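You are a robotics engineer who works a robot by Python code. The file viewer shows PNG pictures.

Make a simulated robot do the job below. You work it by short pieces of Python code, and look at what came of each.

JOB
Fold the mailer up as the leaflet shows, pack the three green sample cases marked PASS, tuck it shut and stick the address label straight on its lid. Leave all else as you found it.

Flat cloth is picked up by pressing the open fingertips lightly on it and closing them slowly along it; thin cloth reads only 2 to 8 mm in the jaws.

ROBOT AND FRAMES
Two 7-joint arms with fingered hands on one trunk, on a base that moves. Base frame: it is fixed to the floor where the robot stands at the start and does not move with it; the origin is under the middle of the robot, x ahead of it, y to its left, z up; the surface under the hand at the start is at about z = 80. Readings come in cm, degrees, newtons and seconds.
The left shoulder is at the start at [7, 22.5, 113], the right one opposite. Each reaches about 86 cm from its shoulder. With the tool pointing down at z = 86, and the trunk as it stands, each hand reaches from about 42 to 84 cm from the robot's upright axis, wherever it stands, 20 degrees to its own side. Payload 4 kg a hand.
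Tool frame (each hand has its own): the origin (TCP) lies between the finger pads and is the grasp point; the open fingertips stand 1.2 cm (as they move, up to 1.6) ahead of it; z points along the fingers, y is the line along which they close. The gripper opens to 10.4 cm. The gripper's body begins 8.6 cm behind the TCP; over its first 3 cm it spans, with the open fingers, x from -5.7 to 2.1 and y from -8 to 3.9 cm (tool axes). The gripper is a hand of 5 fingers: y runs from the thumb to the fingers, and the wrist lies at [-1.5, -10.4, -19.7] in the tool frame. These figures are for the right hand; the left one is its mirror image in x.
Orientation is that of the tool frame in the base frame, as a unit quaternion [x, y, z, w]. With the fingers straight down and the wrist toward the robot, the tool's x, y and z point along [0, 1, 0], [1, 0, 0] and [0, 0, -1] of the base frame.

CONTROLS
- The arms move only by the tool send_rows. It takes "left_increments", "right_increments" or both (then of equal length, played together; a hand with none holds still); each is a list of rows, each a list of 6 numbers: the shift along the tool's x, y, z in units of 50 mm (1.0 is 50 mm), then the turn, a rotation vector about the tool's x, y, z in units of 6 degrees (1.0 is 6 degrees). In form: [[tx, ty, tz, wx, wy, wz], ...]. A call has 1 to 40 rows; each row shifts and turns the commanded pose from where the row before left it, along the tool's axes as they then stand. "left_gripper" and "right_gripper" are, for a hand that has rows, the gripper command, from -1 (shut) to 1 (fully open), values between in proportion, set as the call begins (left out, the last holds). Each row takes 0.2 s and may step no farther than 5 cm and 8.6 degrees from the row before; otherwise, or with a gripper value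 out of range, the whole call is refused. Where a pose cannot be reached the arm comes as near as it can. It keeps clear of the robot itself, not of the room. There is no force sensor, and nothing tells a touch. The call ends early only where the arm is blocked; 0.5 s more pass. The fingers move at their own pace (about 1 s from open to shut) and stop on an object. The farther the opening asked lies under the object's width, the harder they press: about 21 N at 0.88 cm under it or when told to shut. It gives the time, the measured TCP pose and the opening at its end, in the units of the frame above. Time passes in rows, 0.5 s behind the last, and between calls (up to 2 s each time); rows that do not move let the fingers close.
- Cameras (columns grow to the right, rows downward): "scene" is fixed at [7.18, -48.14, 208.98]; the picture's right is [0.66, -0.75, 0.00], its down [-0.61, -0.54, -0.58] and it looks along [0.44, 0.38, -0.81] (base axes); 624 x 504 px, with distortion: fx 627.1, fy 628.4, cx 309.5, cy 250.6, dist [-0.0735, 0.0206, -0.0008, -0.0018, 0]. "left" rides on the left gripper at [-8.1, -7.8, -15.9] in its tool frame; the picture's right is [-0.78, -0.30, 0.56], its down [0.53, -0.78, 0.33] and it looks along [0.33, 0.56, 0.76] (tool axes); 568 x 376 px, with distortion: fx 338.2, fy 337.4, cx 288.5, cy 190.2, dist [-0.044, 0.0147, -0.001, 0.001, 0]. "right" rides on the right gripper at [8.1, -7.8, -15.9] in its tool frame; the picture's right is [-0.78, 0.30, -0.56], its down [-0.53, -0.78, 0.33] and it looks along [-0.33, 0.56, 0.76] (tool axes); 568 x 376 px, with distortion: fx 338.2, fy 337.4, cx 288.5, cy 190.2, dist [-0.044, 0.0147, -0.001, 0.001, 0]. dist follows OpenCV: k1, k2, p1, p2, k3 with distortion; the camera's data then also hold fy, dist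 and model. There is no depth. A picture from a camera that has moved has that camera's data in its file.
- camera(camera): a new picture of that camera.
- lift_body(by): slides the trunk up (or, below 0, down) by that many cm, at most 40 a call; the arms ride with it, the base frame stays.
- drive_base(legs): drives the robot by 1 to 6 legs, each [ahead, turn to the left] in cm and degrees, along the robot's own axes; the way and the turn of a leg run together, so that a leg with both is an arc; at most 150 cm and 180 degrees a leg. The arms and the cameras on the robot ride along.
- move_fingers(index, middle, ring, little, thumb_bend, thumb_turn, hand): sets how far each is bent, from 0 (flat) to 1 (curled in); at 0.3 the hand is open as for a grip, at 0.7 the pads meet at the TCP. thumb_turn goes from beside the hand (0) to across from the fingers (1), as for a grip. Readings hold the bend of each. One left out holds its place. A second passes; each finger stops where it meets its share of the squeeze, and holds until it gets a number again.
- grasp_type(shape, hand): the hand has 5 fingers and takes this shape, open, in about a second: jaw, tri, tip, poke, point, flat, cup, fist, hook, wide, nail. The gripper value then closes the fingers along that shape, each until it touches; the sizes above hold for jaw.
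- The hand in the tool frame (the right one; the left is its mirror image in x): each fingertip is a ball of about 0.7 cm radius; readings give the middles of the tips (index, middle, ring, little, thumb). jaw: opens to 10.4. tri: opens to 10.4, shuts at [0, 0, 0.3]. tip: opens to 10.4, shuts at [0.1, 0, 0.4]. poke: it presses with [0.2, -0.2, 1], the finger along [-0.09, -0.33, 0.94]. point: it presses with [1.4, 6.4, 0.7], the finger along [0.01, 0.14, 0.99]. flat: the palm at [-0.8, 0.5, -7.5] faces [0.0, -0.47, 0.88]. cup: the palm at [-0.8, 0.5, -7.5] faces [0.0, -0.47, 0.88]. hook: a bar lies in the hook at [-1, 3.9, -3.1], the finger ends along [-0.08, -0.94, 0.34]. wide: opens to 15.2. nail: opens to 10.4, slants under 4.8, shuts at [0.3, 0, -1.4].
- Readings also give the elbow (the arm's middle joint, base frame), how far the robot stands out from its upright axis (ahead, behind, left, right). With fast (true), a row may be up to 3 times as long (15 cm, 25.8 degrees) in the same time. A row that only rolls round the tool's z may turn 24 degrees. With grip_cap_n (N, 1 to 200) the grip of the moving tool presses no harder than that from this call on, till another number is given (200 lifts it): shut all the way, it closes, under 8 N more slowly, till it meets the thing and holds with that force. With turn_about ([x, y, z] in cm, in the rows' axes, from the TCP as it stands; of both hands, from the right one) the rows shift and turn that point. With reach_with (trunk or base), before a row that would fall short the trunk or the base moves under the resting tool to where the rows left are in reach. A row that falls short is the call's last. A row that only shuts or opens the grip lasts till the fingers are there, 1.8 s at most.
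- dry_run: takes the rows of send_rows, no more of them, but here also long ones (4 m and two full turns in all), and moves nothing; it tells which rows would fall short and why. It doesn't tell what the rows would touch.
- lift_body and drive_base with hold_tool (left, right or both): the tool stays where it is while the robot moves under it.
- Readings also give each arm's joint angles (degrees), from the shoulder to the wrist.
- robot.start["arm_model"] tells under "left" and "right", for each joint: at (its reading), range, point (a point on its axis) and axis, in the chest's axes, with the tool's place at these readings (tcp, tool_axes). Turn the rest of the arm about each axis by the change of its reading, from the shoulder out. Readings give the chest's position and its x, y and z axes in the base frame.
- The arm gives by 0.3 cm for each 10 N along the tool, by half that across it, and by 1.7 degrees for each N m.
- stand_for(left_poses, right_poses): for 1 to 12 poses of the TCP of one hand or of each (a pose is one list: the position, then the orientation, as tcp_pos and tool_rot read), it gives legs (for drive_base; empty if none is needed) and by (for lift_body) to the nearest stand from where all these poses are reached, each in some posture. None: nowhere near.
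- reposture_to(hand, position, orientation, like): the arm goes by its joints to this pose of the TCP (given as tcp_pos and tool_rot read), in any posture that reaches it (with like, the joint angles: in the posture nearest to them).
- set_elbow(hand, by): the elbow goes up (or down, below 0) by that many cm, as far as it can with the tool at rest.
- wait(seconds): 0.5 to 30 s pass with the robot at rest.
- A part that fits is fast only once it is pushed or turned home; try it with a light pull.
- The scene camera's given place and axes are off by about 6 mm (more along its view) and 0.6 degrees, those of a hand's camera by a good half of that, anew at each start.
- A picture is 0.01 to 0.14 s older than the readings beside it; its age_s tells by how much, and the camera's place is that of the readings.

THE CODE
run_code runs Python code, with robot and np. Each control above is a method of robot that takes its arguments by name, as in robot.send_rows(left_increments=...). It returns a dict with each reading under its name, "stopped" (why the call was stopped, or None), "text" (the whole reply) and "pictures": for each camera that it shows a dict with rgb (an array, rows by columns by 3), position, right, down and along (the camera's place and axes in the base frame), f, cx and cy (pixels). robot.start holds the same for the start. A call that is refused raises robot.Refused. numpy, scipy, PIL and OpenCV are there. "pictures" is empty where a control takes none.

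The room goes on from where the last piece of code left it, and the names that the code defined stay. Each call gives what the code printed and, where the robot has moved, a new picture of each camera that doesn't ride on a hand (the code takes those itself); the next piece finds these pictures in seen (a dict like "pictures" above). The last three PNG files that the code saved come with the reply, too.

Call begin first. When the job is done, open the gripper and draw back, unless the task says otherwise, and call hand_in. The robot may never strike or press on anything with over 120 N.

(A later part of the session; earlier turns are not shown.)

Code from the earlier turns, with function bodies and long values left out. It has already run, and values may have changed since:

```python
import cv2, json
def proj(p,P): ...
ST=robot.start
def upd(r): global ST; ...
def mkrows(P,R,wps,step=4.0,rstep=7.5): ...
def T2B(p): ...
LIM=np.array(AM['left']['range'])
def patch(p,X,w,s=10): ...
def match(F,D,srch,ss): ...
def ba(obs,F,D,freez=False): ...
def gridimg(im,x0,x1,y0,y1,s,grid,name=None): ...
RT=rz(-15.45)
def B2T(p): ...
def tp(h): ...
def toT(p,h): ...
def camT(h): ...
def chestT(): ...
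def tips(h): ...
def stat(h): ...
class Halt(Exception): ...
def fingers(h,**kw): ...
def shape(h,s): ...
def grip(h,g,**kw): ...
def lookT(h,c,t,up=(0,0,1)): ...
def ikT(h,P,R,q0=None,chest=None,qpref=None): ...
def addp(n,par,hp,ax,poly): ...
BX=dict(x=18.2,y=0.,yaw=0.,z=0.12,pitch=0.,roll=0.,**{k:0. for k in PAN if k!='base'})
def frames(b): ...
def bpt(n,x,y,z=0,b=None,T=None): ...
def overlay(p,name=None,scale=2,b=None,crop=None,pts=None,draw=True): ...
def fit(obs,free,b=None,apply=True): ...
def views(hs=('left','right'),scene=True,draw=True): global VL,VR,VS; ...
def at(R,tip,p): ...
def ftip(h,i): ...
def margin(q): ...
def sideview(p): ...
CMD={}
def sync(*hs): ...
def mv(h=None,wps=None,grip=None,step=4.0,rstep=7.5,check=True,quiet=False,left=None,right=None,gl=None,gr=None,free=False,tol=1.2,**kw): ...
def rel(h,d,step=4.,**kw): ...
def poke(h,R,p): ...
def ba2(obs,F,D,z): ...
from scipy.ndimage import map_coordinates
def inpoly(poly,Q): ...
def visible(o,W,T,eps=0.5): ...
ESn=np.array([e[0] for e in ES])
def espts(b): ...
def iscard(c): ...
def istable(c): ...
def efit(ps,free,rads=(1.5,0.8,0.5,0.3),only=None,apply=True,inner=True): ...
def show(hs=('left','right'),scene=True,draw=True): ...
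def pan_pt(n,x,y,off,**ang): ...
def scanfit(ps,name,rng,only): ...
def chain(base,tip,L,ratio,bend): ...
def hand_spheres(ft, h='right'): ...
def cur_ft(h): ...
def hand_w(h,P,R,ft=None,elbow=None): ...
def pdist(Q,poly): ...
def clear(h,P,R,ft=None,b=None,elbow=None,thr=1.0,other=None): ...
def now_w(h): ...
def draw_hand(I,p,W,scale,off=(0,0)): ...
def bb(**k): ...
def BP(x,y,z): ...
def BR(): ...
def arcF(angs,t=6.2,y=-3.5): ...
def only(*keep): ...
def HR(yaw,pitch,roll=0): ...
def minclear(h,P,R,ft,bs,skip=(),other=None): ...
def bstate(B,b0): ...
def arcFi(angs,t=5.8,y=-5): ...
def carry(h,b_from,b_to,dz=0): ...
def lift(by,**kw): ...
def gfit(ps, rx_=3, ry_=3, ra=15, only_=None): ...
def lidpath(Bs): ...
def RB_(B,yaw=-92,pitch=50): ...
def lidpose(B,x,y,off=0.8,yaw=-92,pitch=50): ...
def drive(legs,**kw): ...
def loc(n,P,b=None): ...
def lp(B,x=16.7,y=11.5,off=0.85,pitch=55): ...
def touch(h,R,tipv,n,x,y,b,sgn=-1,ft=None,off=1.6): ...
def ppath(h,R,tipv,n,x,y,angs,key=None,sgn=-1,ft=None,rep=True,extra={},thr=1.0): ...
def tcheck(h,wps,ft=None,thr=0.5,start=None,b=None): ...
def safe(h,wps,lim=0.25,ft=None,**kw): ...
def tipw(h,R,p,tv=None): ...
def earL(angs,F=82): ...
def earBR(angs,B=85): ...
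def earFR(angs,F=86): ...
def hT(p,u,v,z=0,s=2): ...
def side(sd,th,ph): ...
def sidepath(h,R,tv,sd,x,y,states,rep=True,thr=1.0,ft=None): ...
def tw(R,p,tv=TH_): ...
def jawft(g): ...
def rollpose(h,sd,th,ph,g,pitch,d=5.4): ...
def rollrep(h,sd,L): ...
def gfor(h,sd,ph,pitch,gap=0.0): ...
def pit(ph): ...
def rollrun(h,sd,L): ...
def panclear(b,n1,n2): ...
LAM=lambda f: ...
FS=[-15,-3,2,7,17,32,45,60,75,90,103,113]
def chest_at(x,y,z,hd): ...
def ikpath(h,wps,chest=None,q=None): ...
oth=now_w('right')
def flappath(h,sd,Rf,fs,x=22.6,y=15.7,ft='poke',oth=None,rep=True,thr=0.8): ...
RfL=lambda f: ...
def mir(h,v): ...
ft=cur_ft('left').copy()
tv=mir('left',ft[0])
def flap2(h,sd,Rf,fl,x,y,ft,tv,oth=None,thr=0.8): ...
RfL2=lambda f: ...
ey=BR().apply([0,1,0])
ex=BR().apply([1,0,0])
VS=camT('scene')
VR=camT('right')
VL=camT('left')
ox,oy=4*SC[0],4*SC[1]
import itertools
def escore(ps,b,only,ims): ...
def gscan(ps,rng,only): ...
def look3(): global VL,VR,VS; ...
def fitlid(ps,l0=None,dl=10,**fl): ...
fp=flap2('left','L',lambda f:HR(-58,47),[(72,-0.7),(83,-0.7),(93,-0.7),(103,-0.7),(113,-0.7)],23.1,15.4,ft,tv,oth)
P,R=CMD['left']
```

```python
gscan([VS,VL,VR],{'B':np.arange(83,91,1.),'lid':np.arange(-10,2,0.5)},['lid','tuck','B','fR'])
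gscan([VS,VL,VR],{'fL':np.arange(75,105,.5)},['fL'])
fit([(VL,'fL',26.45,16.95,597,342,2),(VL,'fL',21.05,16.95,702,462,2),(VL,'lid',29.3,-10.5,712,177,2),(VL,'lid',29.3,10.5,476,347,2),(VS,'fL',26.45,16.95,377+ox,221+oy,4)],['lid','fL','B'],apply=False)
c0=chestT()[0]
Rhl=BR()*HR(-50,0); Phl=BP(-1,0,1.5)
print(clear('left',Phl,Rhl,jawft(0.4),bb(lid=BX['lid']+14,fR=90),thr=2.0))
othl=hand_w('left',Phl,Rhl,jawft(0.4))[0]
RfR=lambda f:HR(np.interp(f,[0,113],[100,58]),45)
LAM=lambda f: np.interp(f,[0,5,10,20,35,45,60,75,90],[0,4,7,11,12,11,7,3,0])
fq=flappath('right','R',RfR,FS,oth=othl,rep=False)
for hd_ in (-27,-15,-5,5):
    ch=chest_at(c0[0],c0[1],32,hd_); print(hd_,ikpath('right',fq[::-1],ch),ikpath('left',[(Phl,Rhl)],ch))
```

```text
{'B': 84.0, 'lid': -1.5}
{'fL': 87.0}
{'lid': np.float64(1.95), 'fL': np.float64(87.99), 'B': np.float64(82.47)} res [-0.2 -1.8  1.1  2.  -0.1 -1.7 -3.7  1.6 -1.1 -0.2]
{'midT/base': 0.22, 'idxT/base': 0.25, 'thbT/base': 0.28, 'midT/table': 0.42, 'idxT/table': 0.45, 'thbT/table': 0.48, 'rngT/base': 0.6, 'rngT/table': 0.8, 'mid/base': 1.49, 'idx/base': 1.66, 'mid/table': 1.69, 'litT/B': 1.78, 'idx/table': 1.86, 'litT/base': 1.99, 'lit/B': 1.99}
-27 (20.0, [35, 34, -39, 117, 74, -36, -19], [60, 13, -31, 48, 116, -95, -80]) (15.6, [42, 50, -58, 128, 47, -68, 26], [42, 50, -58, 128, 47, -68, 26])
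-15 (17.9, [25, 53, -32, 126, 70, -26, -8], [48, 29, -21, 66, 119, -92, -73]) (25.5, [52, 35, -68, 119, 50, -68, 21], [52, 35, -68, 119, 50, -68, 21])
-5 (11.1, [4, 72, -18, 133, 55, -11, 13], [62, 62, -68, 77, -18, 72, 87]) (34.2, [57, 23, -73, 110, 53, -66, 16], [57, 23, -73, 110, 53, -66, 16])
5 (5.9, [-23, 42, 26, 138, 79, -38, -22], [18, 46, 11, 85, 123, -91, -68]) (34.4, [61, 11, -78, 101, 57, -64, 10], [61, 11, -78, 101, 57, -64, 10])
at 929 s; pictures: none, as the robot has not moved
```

```python
P,R=CMD['right']; mv('right',[(P+[0,0,2],R,1.0),(P+[0,0,12],R)],free=True)
safe('right',[(BP(-3,-10,14),R),(BP(0,-23,17),BR()*HR(80,30))])
shape('right','poke')
safe('left',[(BP(-6,13,16),BR()*HR(-55,20))]); shape('left','jaw'); grip('left',0.4)
drive([[0,10]],hold_tool='both')
upd(robot.wait(seconds=1))
safe('left',[(BP(-5,3,13),Rhl),(BP(-1,0,11),Rhl),(BP(-1,0,2.3),Rhl)])
mv('left',[(BP(-1,0,0.75),Rhl,0.5)])
print(cur_ft('right'))
look3(); efit([VS,VL,VR],['x','y','yaw'],rads=(0.5,0.3))
views()
```

```text
right P [17.24 -1.79 12.83] err [-0.29  0.16  0.08] 0.29 open 7.1 J [60, 7, -56, 105, 63, -85, 2]
right P [ 10.69 -23.97  17.31] err [-0.01 -0.03  0.31] 0.64 open 7.1 J [38, 38, -20, 106, 106, -78, -44]
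left P [17.23 12.33 15.74] err [ 0.01  0.35 -0.26] 0.22 open 0.02 J [-27, 61, 38, 144, 91, -59, -11]
chest [-25.6   8.   32.1] -17.8
left hand would fall short: row 7, 8 (row 7: joint 1, 2 at its end (1 is at the shoulder); short by 1.9 cm and 0.0 degrees; another posture of the arm reaches the last pose; with reach_with the robot looks for a place from which the rows are in reach)
left fingertips at the last pose, as now bent (base frame): [[77.4, 35.1, 81.8], [79.1, 35.2, 81.8], [80.7, 35.3, 82.2], [82.3, 35.4, 83.5], [77.3, 43.8, 81.9]]
Traceback (most recent call last):
  File "code126", line 7, in <module>
    safe('left',[(BP(-5,3,13),Rhl),(BP(-1,0,11),Rhl),(BP(-1,0,2.3),Rhl)])
    ~~~~^^^^^^^^^^^^^^^^^^^^^^^^^^^^^^^^^^^^^^^^^^^^^^^^^^^^^^^^^^^^^^^^^
  File "code66", line 14, in safe
    return mv(h,wps,free=True,**kw)
  File "code27", line 23, in mv
    raise Halt('dry run')
Halt: dry run
at 942 s; pictures: scene
```

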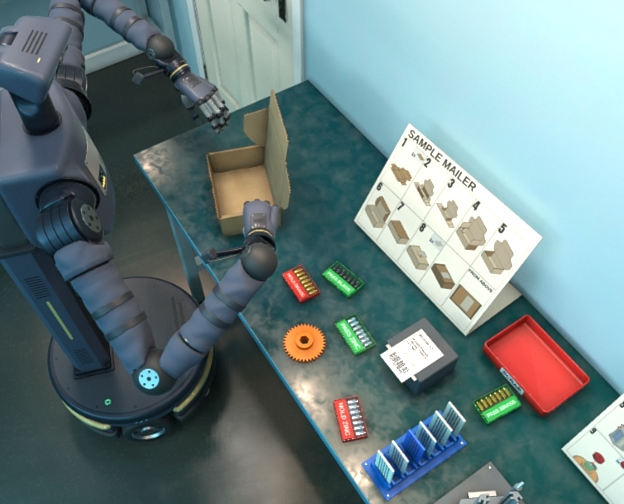

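```python
stat('left'); print(B2T(ST['left_elbow']),LIM)
lift(7,hold_tool='both'); stat('left'); stat('right')
print(ikpath('right',fq[::-1]))
def dry(h,wps):
    rows=mkrows(*CMD[h],wps,4.0,7.5); return robot.dry_run(**{h+'_increments':rows[:40]})['text'].split('\n')[0]
print(dry('left',[(BP(-3,3,13),Rhl),(BP(-1,0,11),Rhl),(BP(-1,0,0.7),Rhl)]))
```

```text
left P [17.22 12.06 15.96] open 7.54 bend [0.42, 0.42, 0.42, 0.43, 0.41, 0.99] J [-24, 103, 16, 139, 102, -19, -12]
[ 2.69087212 56.19686162 38.55      ] [[ -66.  170.]
 [ -23.  147.]
 [-147.  147.]
 [   2.  144.]
 [-164.  164.]
 [-115.  115.]
 [-172.  172.]]
chest [-25.6   7.9  39.1]
left P [17.22 12.17 15.83] open 7.54 bend [0.42, 0.42, 0.42, 0.43, 0.41, 0.99] J [-44, 106, 19, 136, 75, -7, 4]
right P [ 10.75 -23.8   17.05] open 0.0 bend [0.71, 0.93, 0.95, 0.96, 1.0, 1.0] J [14, 47, -5, 111, 108, -72, -54]
(21.8, [10, 32, -19, 119, 76, -39, -35], [47, 23, -25, 56, 116, -93, -84])
left hand would fall short: row 5, 6, 7, 8 (row 5: joint 1, 2 at its end (1 is at the shoulder); short by 1.8 cm and 0.0 degrees; another posture of the arm reaches the last pose; with reach_with the robot looks for a place from which the rows are in reach)
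at 944 s; pictures: scene
```

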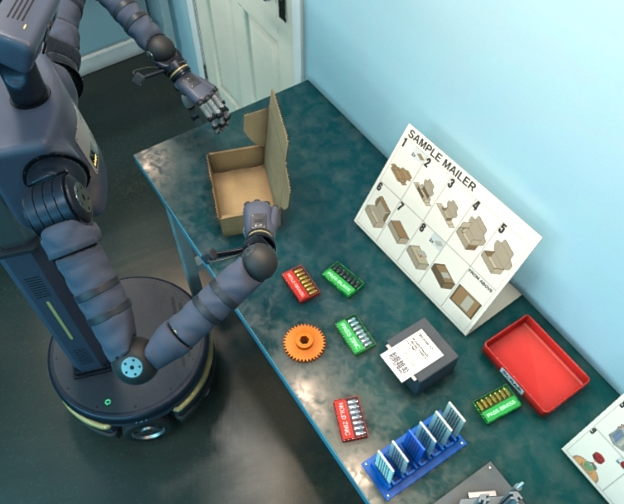

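```python
print(B2T(ST['left_elbow']))
r=upd(robot.set_elbow(hand='left',by=-20)); print(r['stopped']); sync('left'); stat('left'); print(B2T(ST['left_elbow']))
print(dry('left',[(BP(-3,3,13),Rhl),(BP(-1,0,11),Rhl),(BP(-1,0,0.7),Rhl)]))
```

```text
[ 5.31830195 54.72356176 44.45      ]
None
left P [17.2  12.2  15.86] open 7.54 bend [0.42, 0.42, 0.42, 0.43, 0.41, 0.99] J [-59, 100, 38, 136, 81, -15, -4]
[ 4.09714596 55.83854071 41.1       ]
left hand would fall short: row 5, 6, 7, 8 (row 5: joint 1, 2 at its end (1 is at the shoulder); short by 1.9 cm and 0.0 degrees; another posture of the arm reaches the last pose; with reach_with the robot looks for a place from which the rows are in reach)
at 945 s; pictures: scene
```

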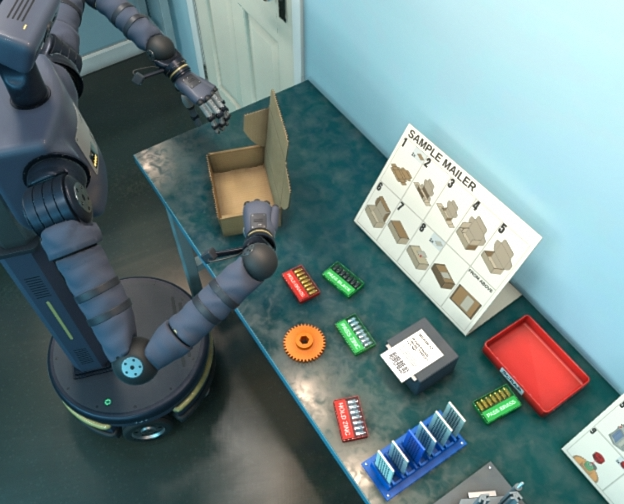

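```python
def repo(h,P,R,like):
    r=upd(robot.reposture_to(hand=h,position=[float(v) for v in T2B(P)],orientation=[float(v) for v in (RT*R).as_quat()],like=[float(v) for v in like]))
    if r['stopped']: print(r['stopped'])
    sync(h); stat(h)
Rq=BR()*HR(-70,35); Pq=BP(-1,27,33)
print(dry('left',[(BP(-5,22,22),BR()*HR(-60,25)),(Pq,Rq)]))
q,e1,e2=ikT('left',Pq,Rq,[30,45,-25,110,95,-85,-35]); print(np.round(q),e1,e2)
safe('left',[(BP(-5,22,22),BR()*HR(-60,25)),(Pq,Rq)]); stat('left')
```

```text
every row is in reach
[ 24.  57.  12. 102. 123. -85. -45.] 2.3566036520288945e-14 1.3531924917819098e-14
left P [26.53 23.45 33.  ] err [-0.14 -0.    0.  ] 0.35 open 7.54 J [-31, 92, 37, 102, 160, -62, -74]
left P [26.53 23.45 33.  ] open 7.54 bend [0.42, 0.42, 0.42, 0.43, 0.41, 0.99] J [-31, 92, 37, 102, 160, -62, -74]
at 947 s; pictures: scene
```

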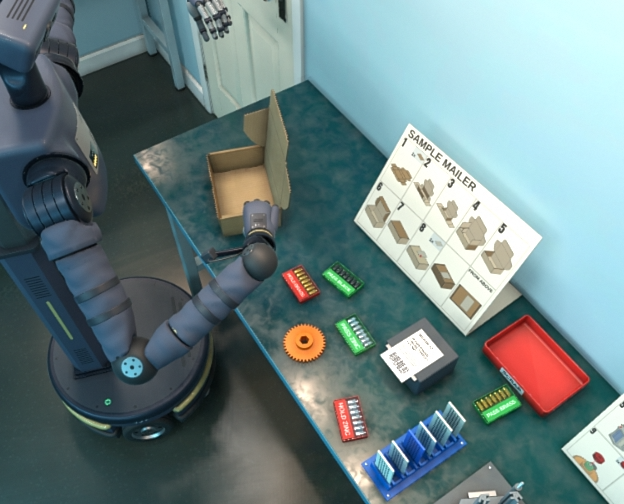

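```python
repo('left',Pq,Rq,q)
W=[(BP(-4,16,22),BR()*HR(-65,5)),(BP(-4,3,13),Rhl),(BP(-1,0,11),Rhl),(BP(-1,0,2.3),Rhl)]
print(dry('left',W),tcheck('left',W))
safe('left',W)
mv('left',[(BP(-1,0,0.75),Rhl,0.5)])
print(cur_ft('right'))
look3(); efit([VS,VL,VR],['x','y','yaw'],rads=(0.5,0.3))
views()
```

```text
left P [26.57 23.37 32.96] open 7.54 bend [0.42, 0.42, 0.42, 0.43, 0.41, 0.99] J [19, 74, 1, 102, 139, -71, -57]
every row is in reach {}
left P [17.73 -1.7   2.38] err [0.19 0.25 0.08] 0.14 open 7.54 J [36, 35, -58, 116, 41, -66, 13]
left P [17.69 -2.12  1.35] err [ 0.15 -0.16  0.6 ] 0.37 open 7.44 J [34, 34, -59, 115, 40, -64, 12]
[[ 0.27  0.07  0.35]
 [-0.86 -0.41 -4.67]
 [-2.54 -0.74 -5.45]
 [-3.73 -0.83 -6.21]
 [ 0.62 -0.31 -4.12]]
{'x': 18.42, 'y': -2.36, 'yaw': -20.23} n [320, 86, 181] med 0.53
at 955 s; pictures: scene, s.png, l.png, r.png
```

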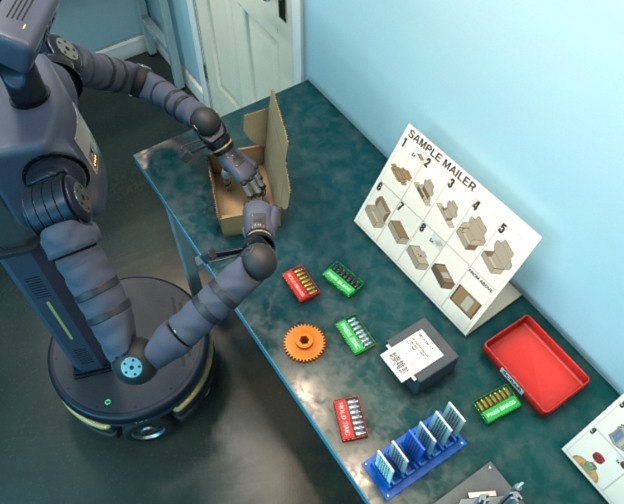

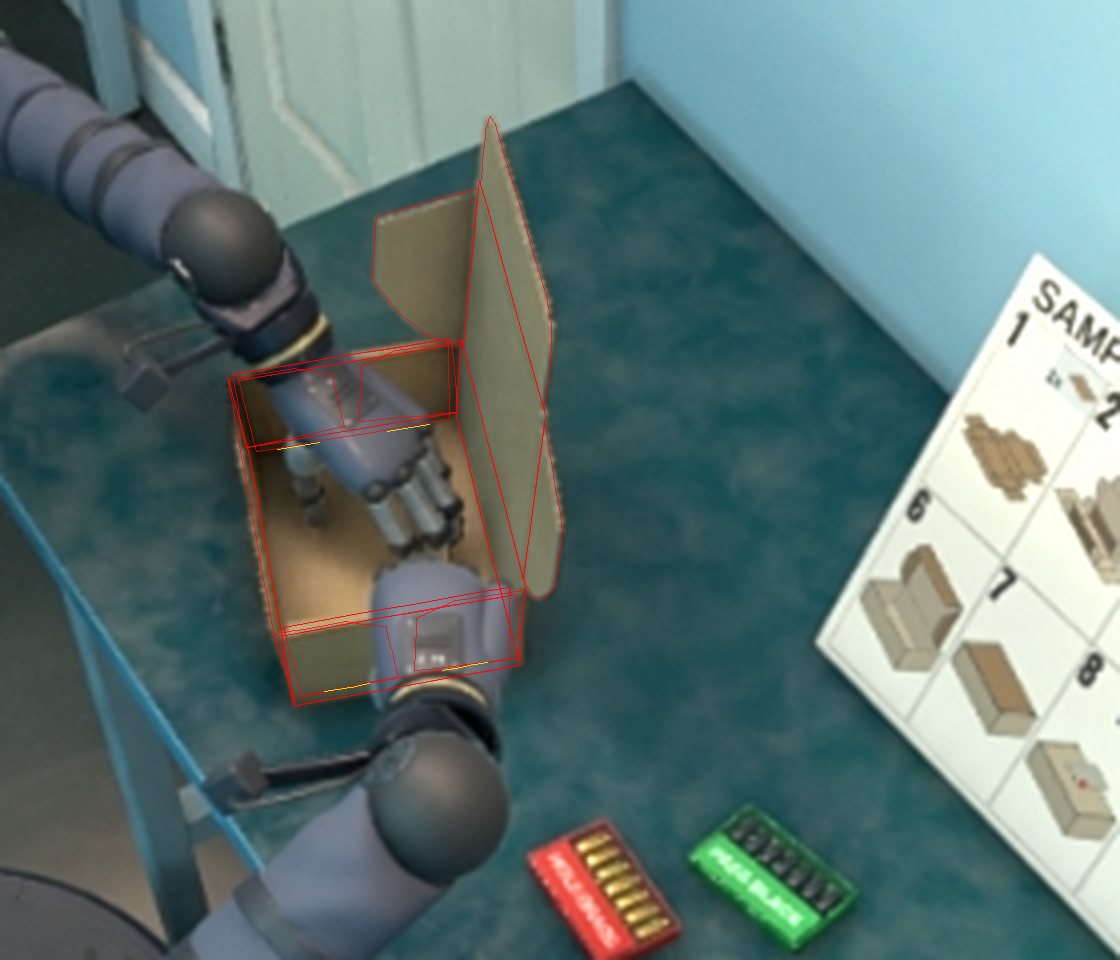

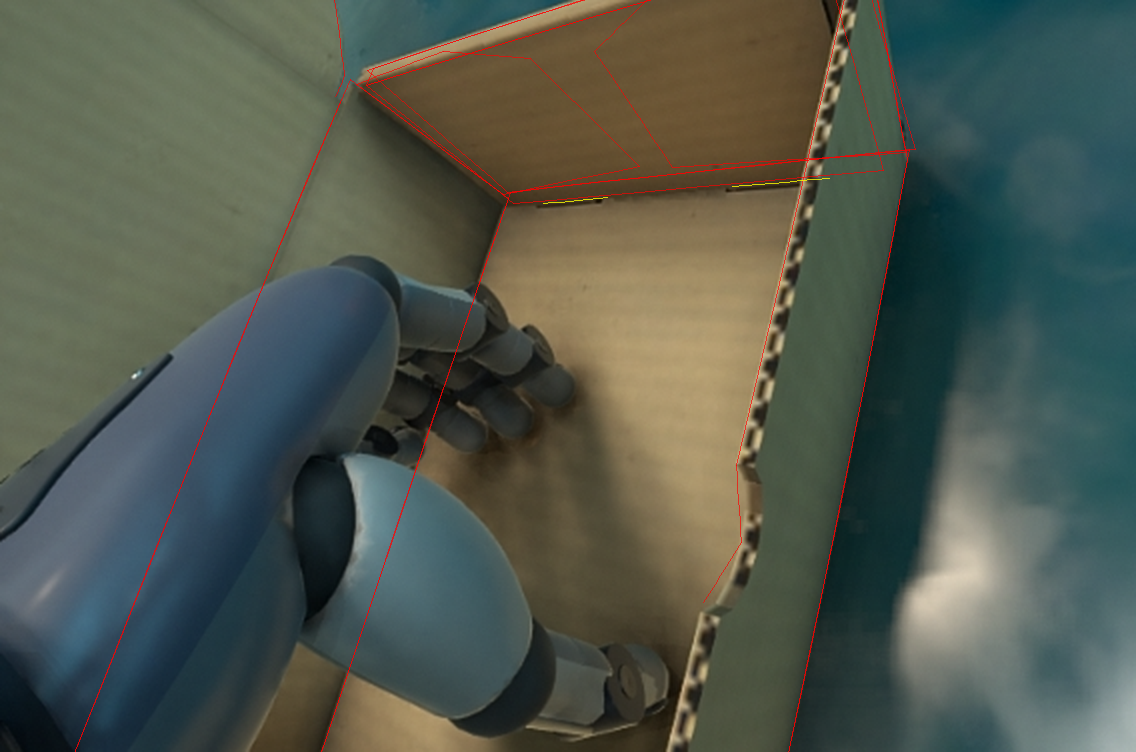

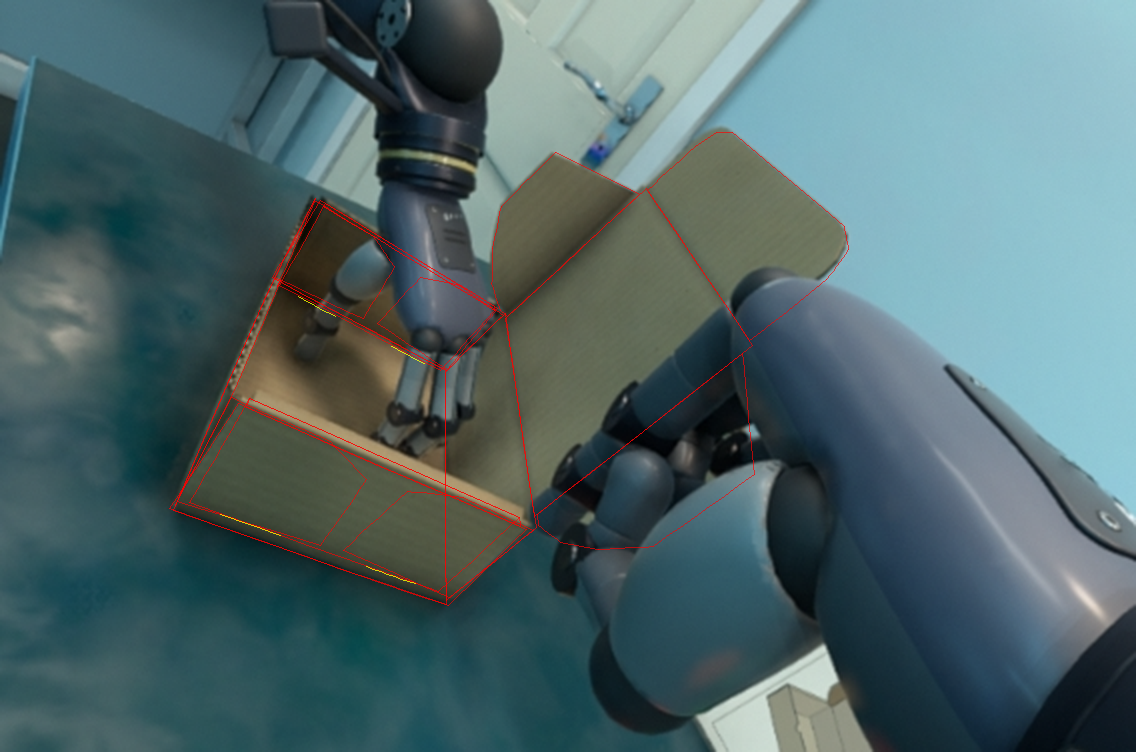

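```python
oth=now_w('left'); ftR=cur_ft('right').copy()
fq=flappath('right','R',RfR,[-14,0,5,10,20,35,48,60],ft=ftR,oth=oth)
ey=BR().apply([0,1,0]); ex=BR().apply([1,0,0])
safe('right',[(fq[0][0]-6*ey,fq[0][1]),fq[0]])
mv('right',[(p,r,0.8) for p,r in fq[1:]])
print('hold',(tp('left')[0]-CMD['left'][0]).round(2))
BX.update(B=88,fR=55,lid=3); fitlid(look3(),fR=(30,80))
P,R=tp('right'); print(loc('fR',P+R.apply(cur_ft('right')[0]),BX).round(2))
views()
```

```text
margin 22.2 {'idx/fR': (-0.0, -14), 'idxT/fR': (0.0, 20)}
right P [ 24.81 -21.13  15.16] err [-0.05 -0.08  0.25] 0.18 open 0.0 J [46, 22, -20, 58, 112, -95, -82]
right P [ 18.04 -17.14  15.67] err [ 0.03 -0.05  0.26] 0.36 open 0.0 J [16, 32, -12, 104, 105, -63, -61]
hold [-0.11 -0.23  0.8 ]
{'lid': 11.5}
{'fR': 34.0}
[ 22.9  -14.96  -0.51]
at 960 s; pictures: scene, s.png, l.png, r.png
```

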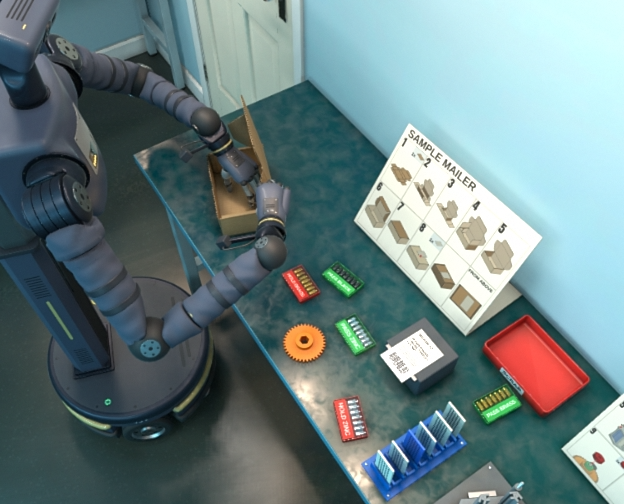

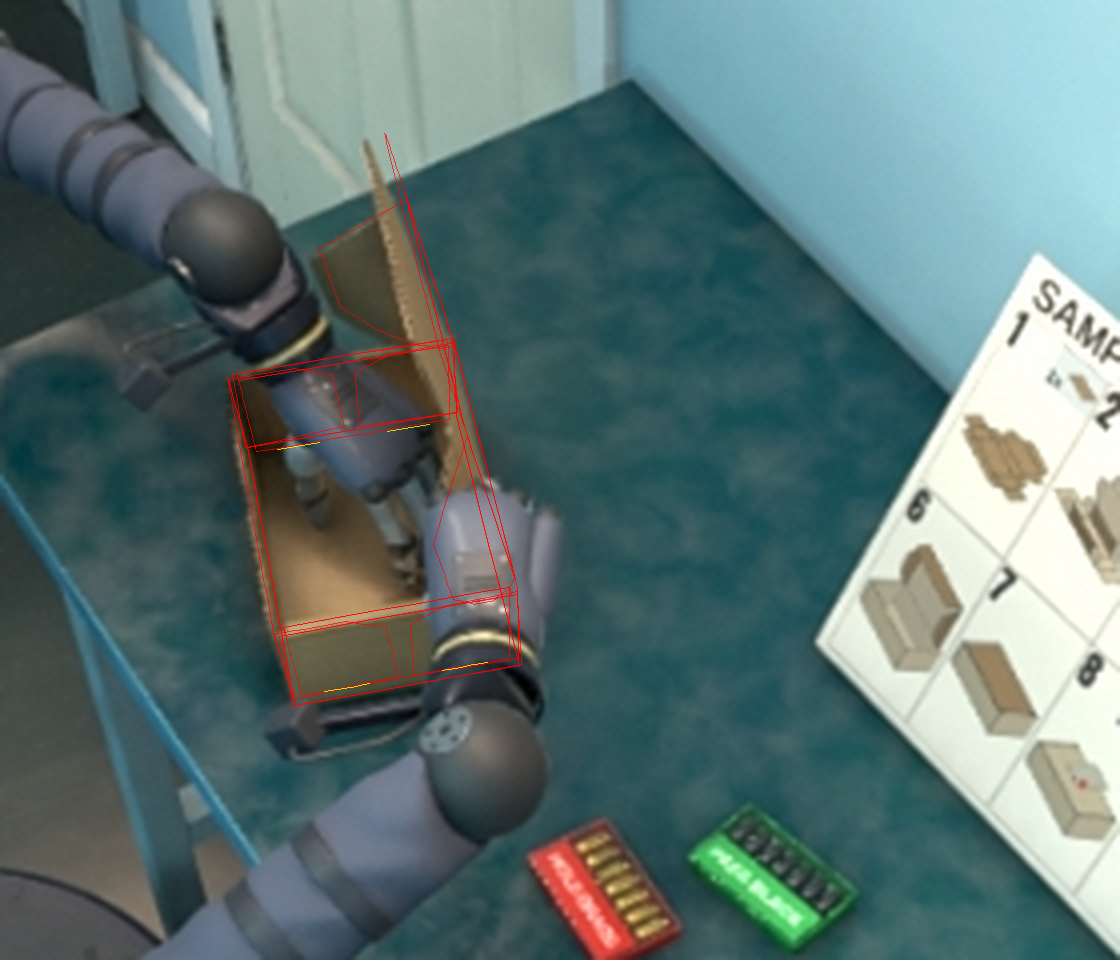

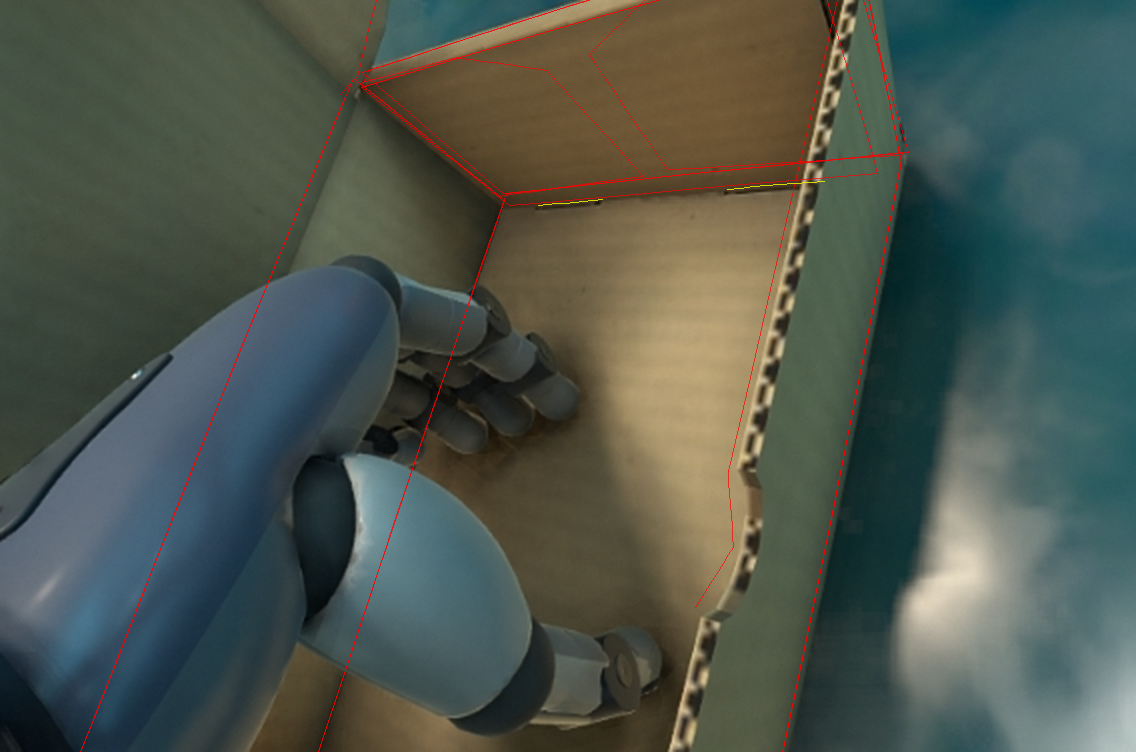

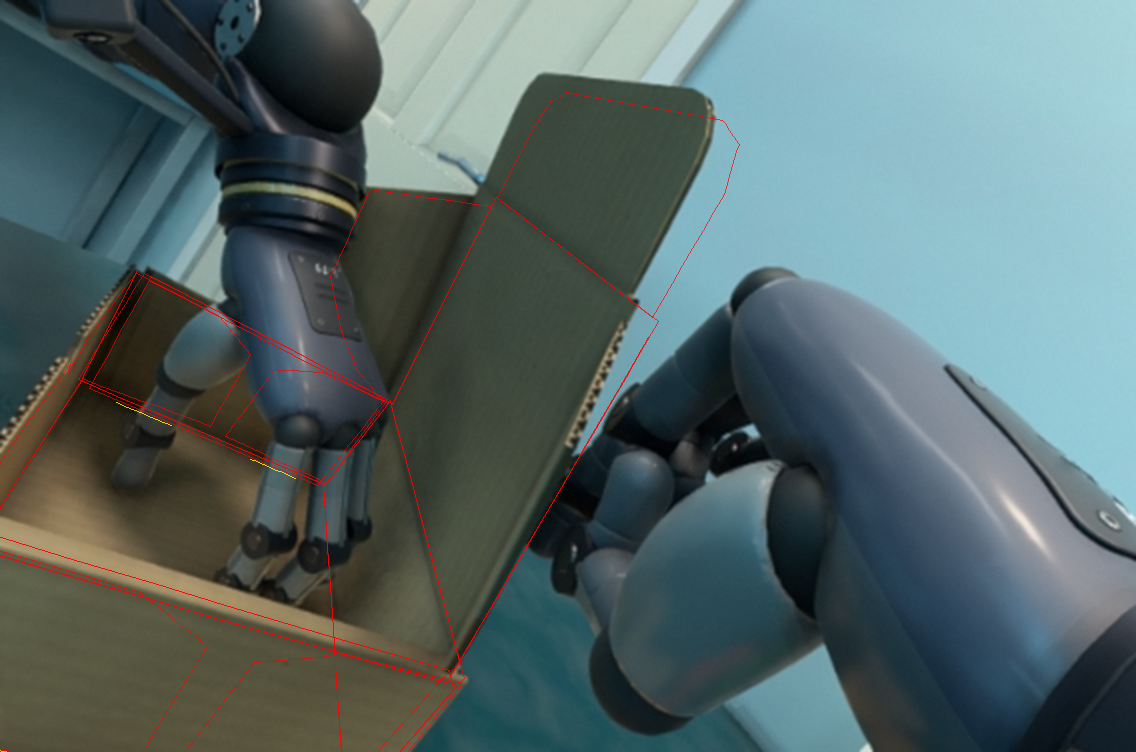

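```python
BX.update(B=89)
fitlid([VS,VL,VR],l0=15,dl=6,fR=(15,50))
P,R=tp('right'); lc=loc('fR',P+R.apply(cur_ft('right')[0]),BX); print(lc.round(2))
f0,l0=BX['fR'],BX['lid']
LST=[(f,l) for f,l in zip([f0,f0+8,f0+17,58,68,79,90,103,114],[l0,l0-2,l0-4.5,7,4,1,-1,-2,-2])]
ftR=cur_ft('right').copy()
RfR2=lambda f:HR(np.interp(f,[f0,113],[77.7,58]),45)
fq=flap2('right','R',RfR2,LST,lc[0],-lc[1],ftR,ftR[0],oth)
print([BR().inv().apply(p-CMD['right'][0]).round(2).tolist() for p,r in fq])
```

```text
{'lid': 14.0}
{'fR': 30.0}
[ 22.98 -14.68  -0.74]
{'mid/fR': (-0.48, 114), 'idx/fR': (-0.17, 79), 'idxT/fR': (-0.15, 79), 'rng/fR': (0.57, 114), 'rng/lid': (0.8, 114)} (24.8, [16, 28, -8, 103, 102, -67, -61], [11, 33, -21, 119, 74, -37, -32])
[[0.12, -0.08, 0.27], [-0.1, 0.18, 0.28], [-0.25, 0.55, 0.35], [-0.42, 1.09, 0.44], [-0.36, 1.65, 0.61], [-0.2, 2.31, 0.79], [-0.05, 2.99, 0.92], [0.12, 3.8, 0.98], [0.28, 4.45, 0.97]]
at 960 s; pictures: none, as the robot has not moved
```

```python
for ye,pe in [(58,58),(66,55),(50,60),(70,62)]:
    print(ye,pe,end=' '); RfR2=lambda f:HR(np.interp(f,[f0,113],[77.7,ye]),np.interp(f,[f0,100],[45,pe]))
    fq=flap2('right','R',RfR2,LST,lc[0],-lc[1],ftR,ftR[0],oth)
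RfR2=lambda f:HR(np.interp(f,[f0,113],[77.7,62]),np.interp(f,[f0,100],[45,58]))
fq=flap2('right','R',RfR2,LST,lc[0],-lc[1],ftR,ftR[0],oth)
mv('right',[(p-[0,0,0.2],r,0.6) for p,r in fq[1:7]])
BX.update(fR=90); fitlid(look3(),l0=5,dl=12,fR=(40,125))
P,R=tp('right'); print(loc('fR',P+R.apply(cur_ft('right')[0]),BX).round(2))
views()
```

```text
58 58 {'idx/fR': (0.01, 68), 'idxT/fR': (0.02, 30.0), 'mid/fR': (0.59, 114)} (29.2, [16, 28, -8, 103, 102, -67, -61], [2, 20, -9, 115, 92, -41, -61])
66 55 {'idx/fR': (-0.02, 68), 'idxT/fR': (-0.0, 68), 'mid/fR': (0.17, 114)} (33.4, [16, 28, -8, 103, 102, -67, -61], [7, 20, -8, 111, 95, -51, -61])
50 60 {'idxT/fR': (0.02, 30.0), 'idx/fR': (0.02, 68)} (25.4, [16, 28, -8, 103, 102, -67, -61], [-1, 23, -14, 119, 88, -26, -59])
70 62 {'idxT/fR': (0.02, 30.0), 'idx/fR': (0.05, 58), 'mid/fR': (0.65, 114)} (37.0, [16, 28, -8, 103, 102, -67, -61], [7, 14, -3, 105, 104, -59, -72])
{'idx/fR': (0.01, 68), 'idxT/fR': (0.02, 30.0), 'mid/fR': (0.5, 114)} (31.9, [16, 28, -8, 103, 102, -67, -61], [4, 18, -7, 112, 95, -47, -64])
right P [ 18.78 -14.49  16.35] err [-0.13 -0.18  0.12] 0.18 open 0.0 J [6, 24, -8, 110, 102, -50, -65]
{'lid': 2.5}
{'fR': 92.0}
[ 23.06 -13.77  -1.26]
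at 962 s; pictures: scene, s.png, l.png, r.png
```

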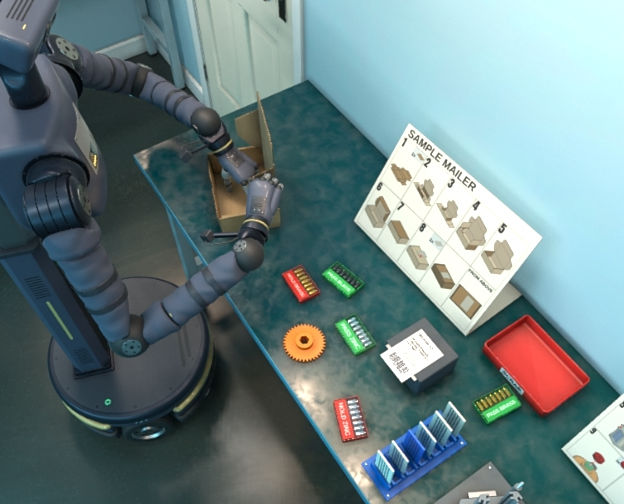

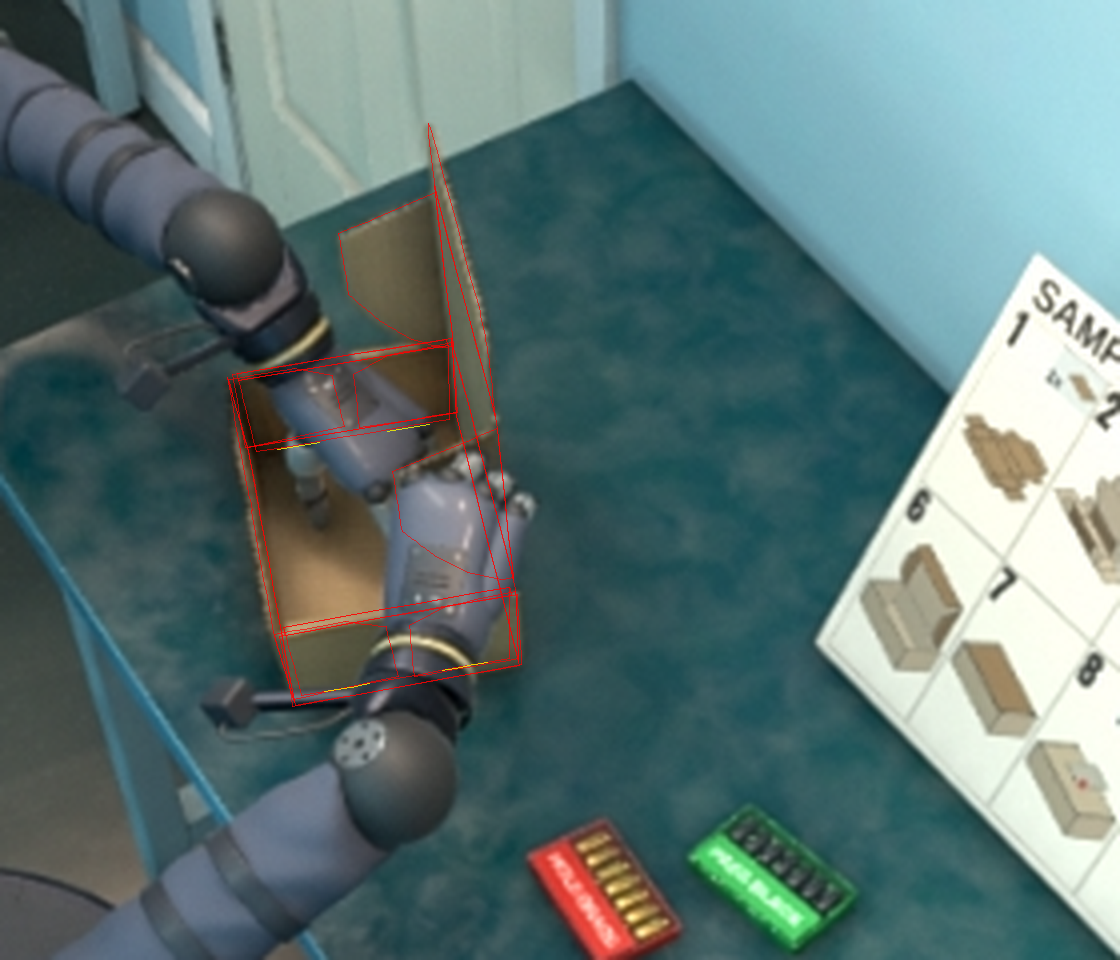

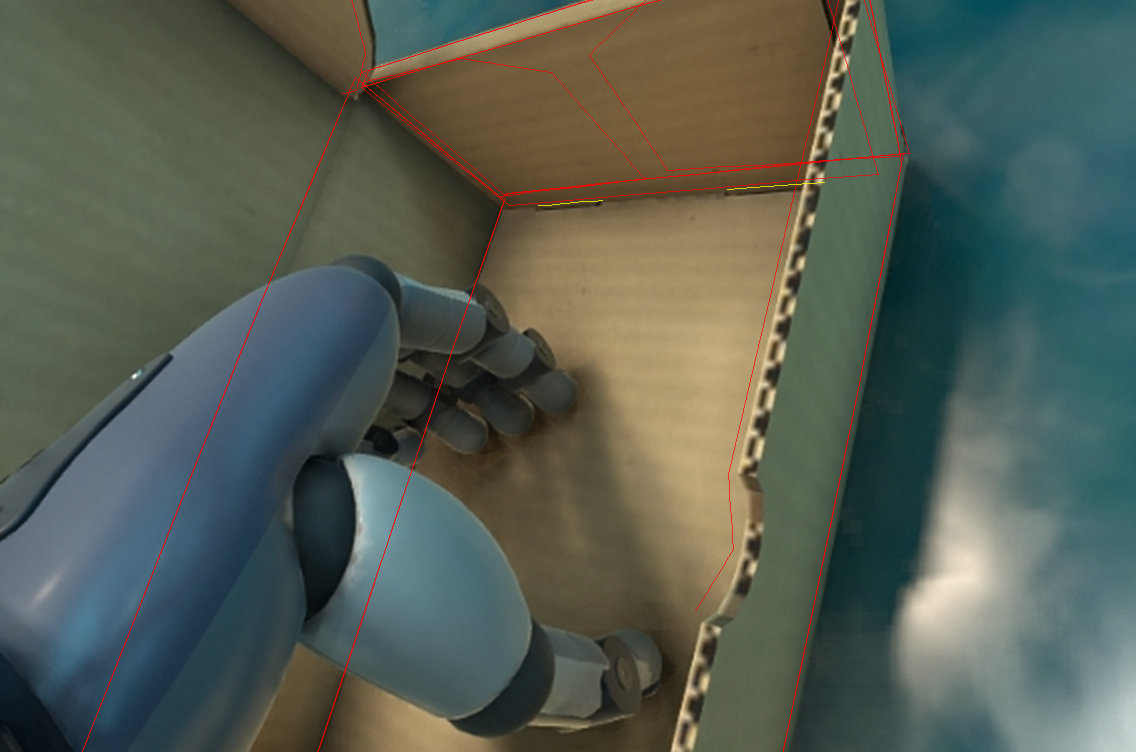

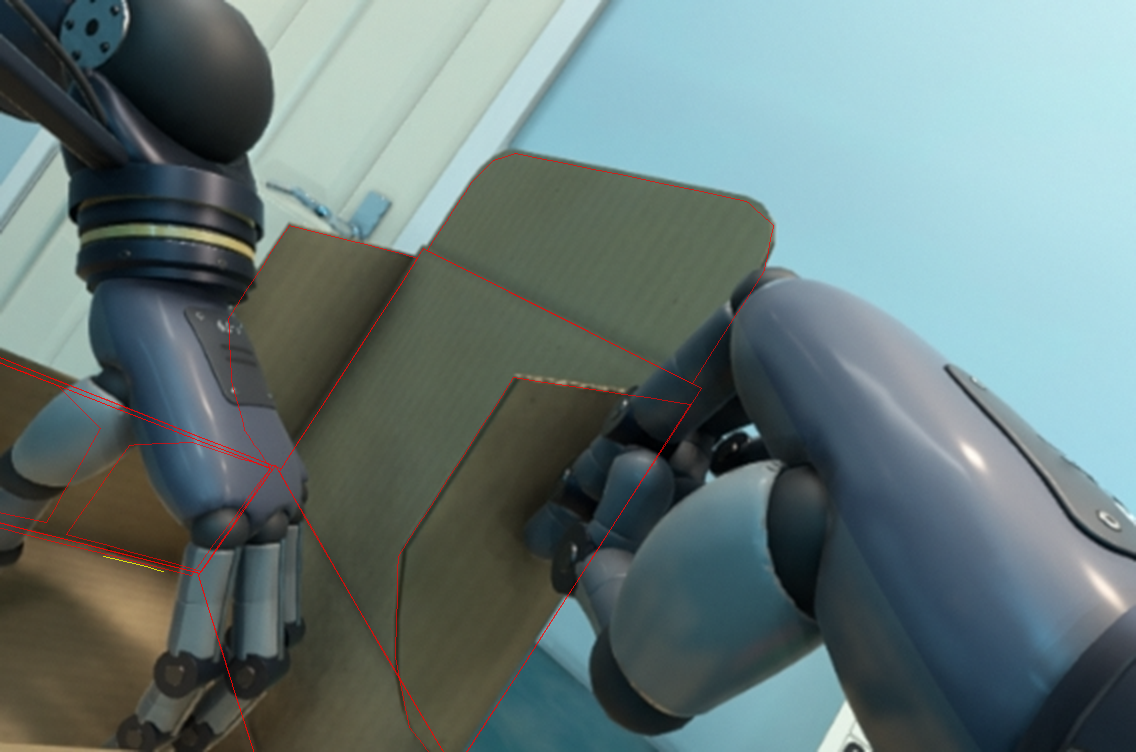

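```python
mv('right',[(p-[0,0,0.2],r,0.6) for p,r in fq[7:]])
BX.update(fR=115); fitlid(look3(),l0=2,dl=8,fR=(95,140)); overlay(VR,'a.png',2)
hold=float(np.interp(BX['fR'],[110,114,116,120,126],[30,22,15,8,2])); upd(robot.wait(seconds=hold))
P,R=CMD['right']
mv('right',[(P-1.5*ey-0.4*ex,R,0.6),(P-3*ey-0.4*ex,R,1),(P-6*ey-2*ex,R)],free=True)
BX.update(fR=87,B=85,lid=-1); look3()
gscan([VS,VL,VR],{'B':np.arange(83,91,1.),'lid':np.arange(-8,4,0.5)},['lid','tuck','B'])
gscan([VS,VL,VR],{'fR':np.arange(70,105,.5)},['fR']); gscan([VS,VL,VR],{'fL':np.arange(70,105,.5)},['fL'])
views()
```

```text
right P [ 19.52 -13.14  16.49] err [-0.19 -0.09  0.19] 0.28 open 0.0 J [4, 21, -9, 113, 97, -44, -64]
{'lid': 1.5}
{'fR': 114.0}
right P [ 15.74 -17.81  16.42] err [-0.02  0.18  0.12] 0.14 open 0.0 J [-2, 25, 0, 114, 106, -50, -68]
{'B': 83.0, 'lid': 0.5}
{'fR': 96.0}
{'fL': 84.5}
at 987 s; pictures: scene, s.png, l.png, r.png
```

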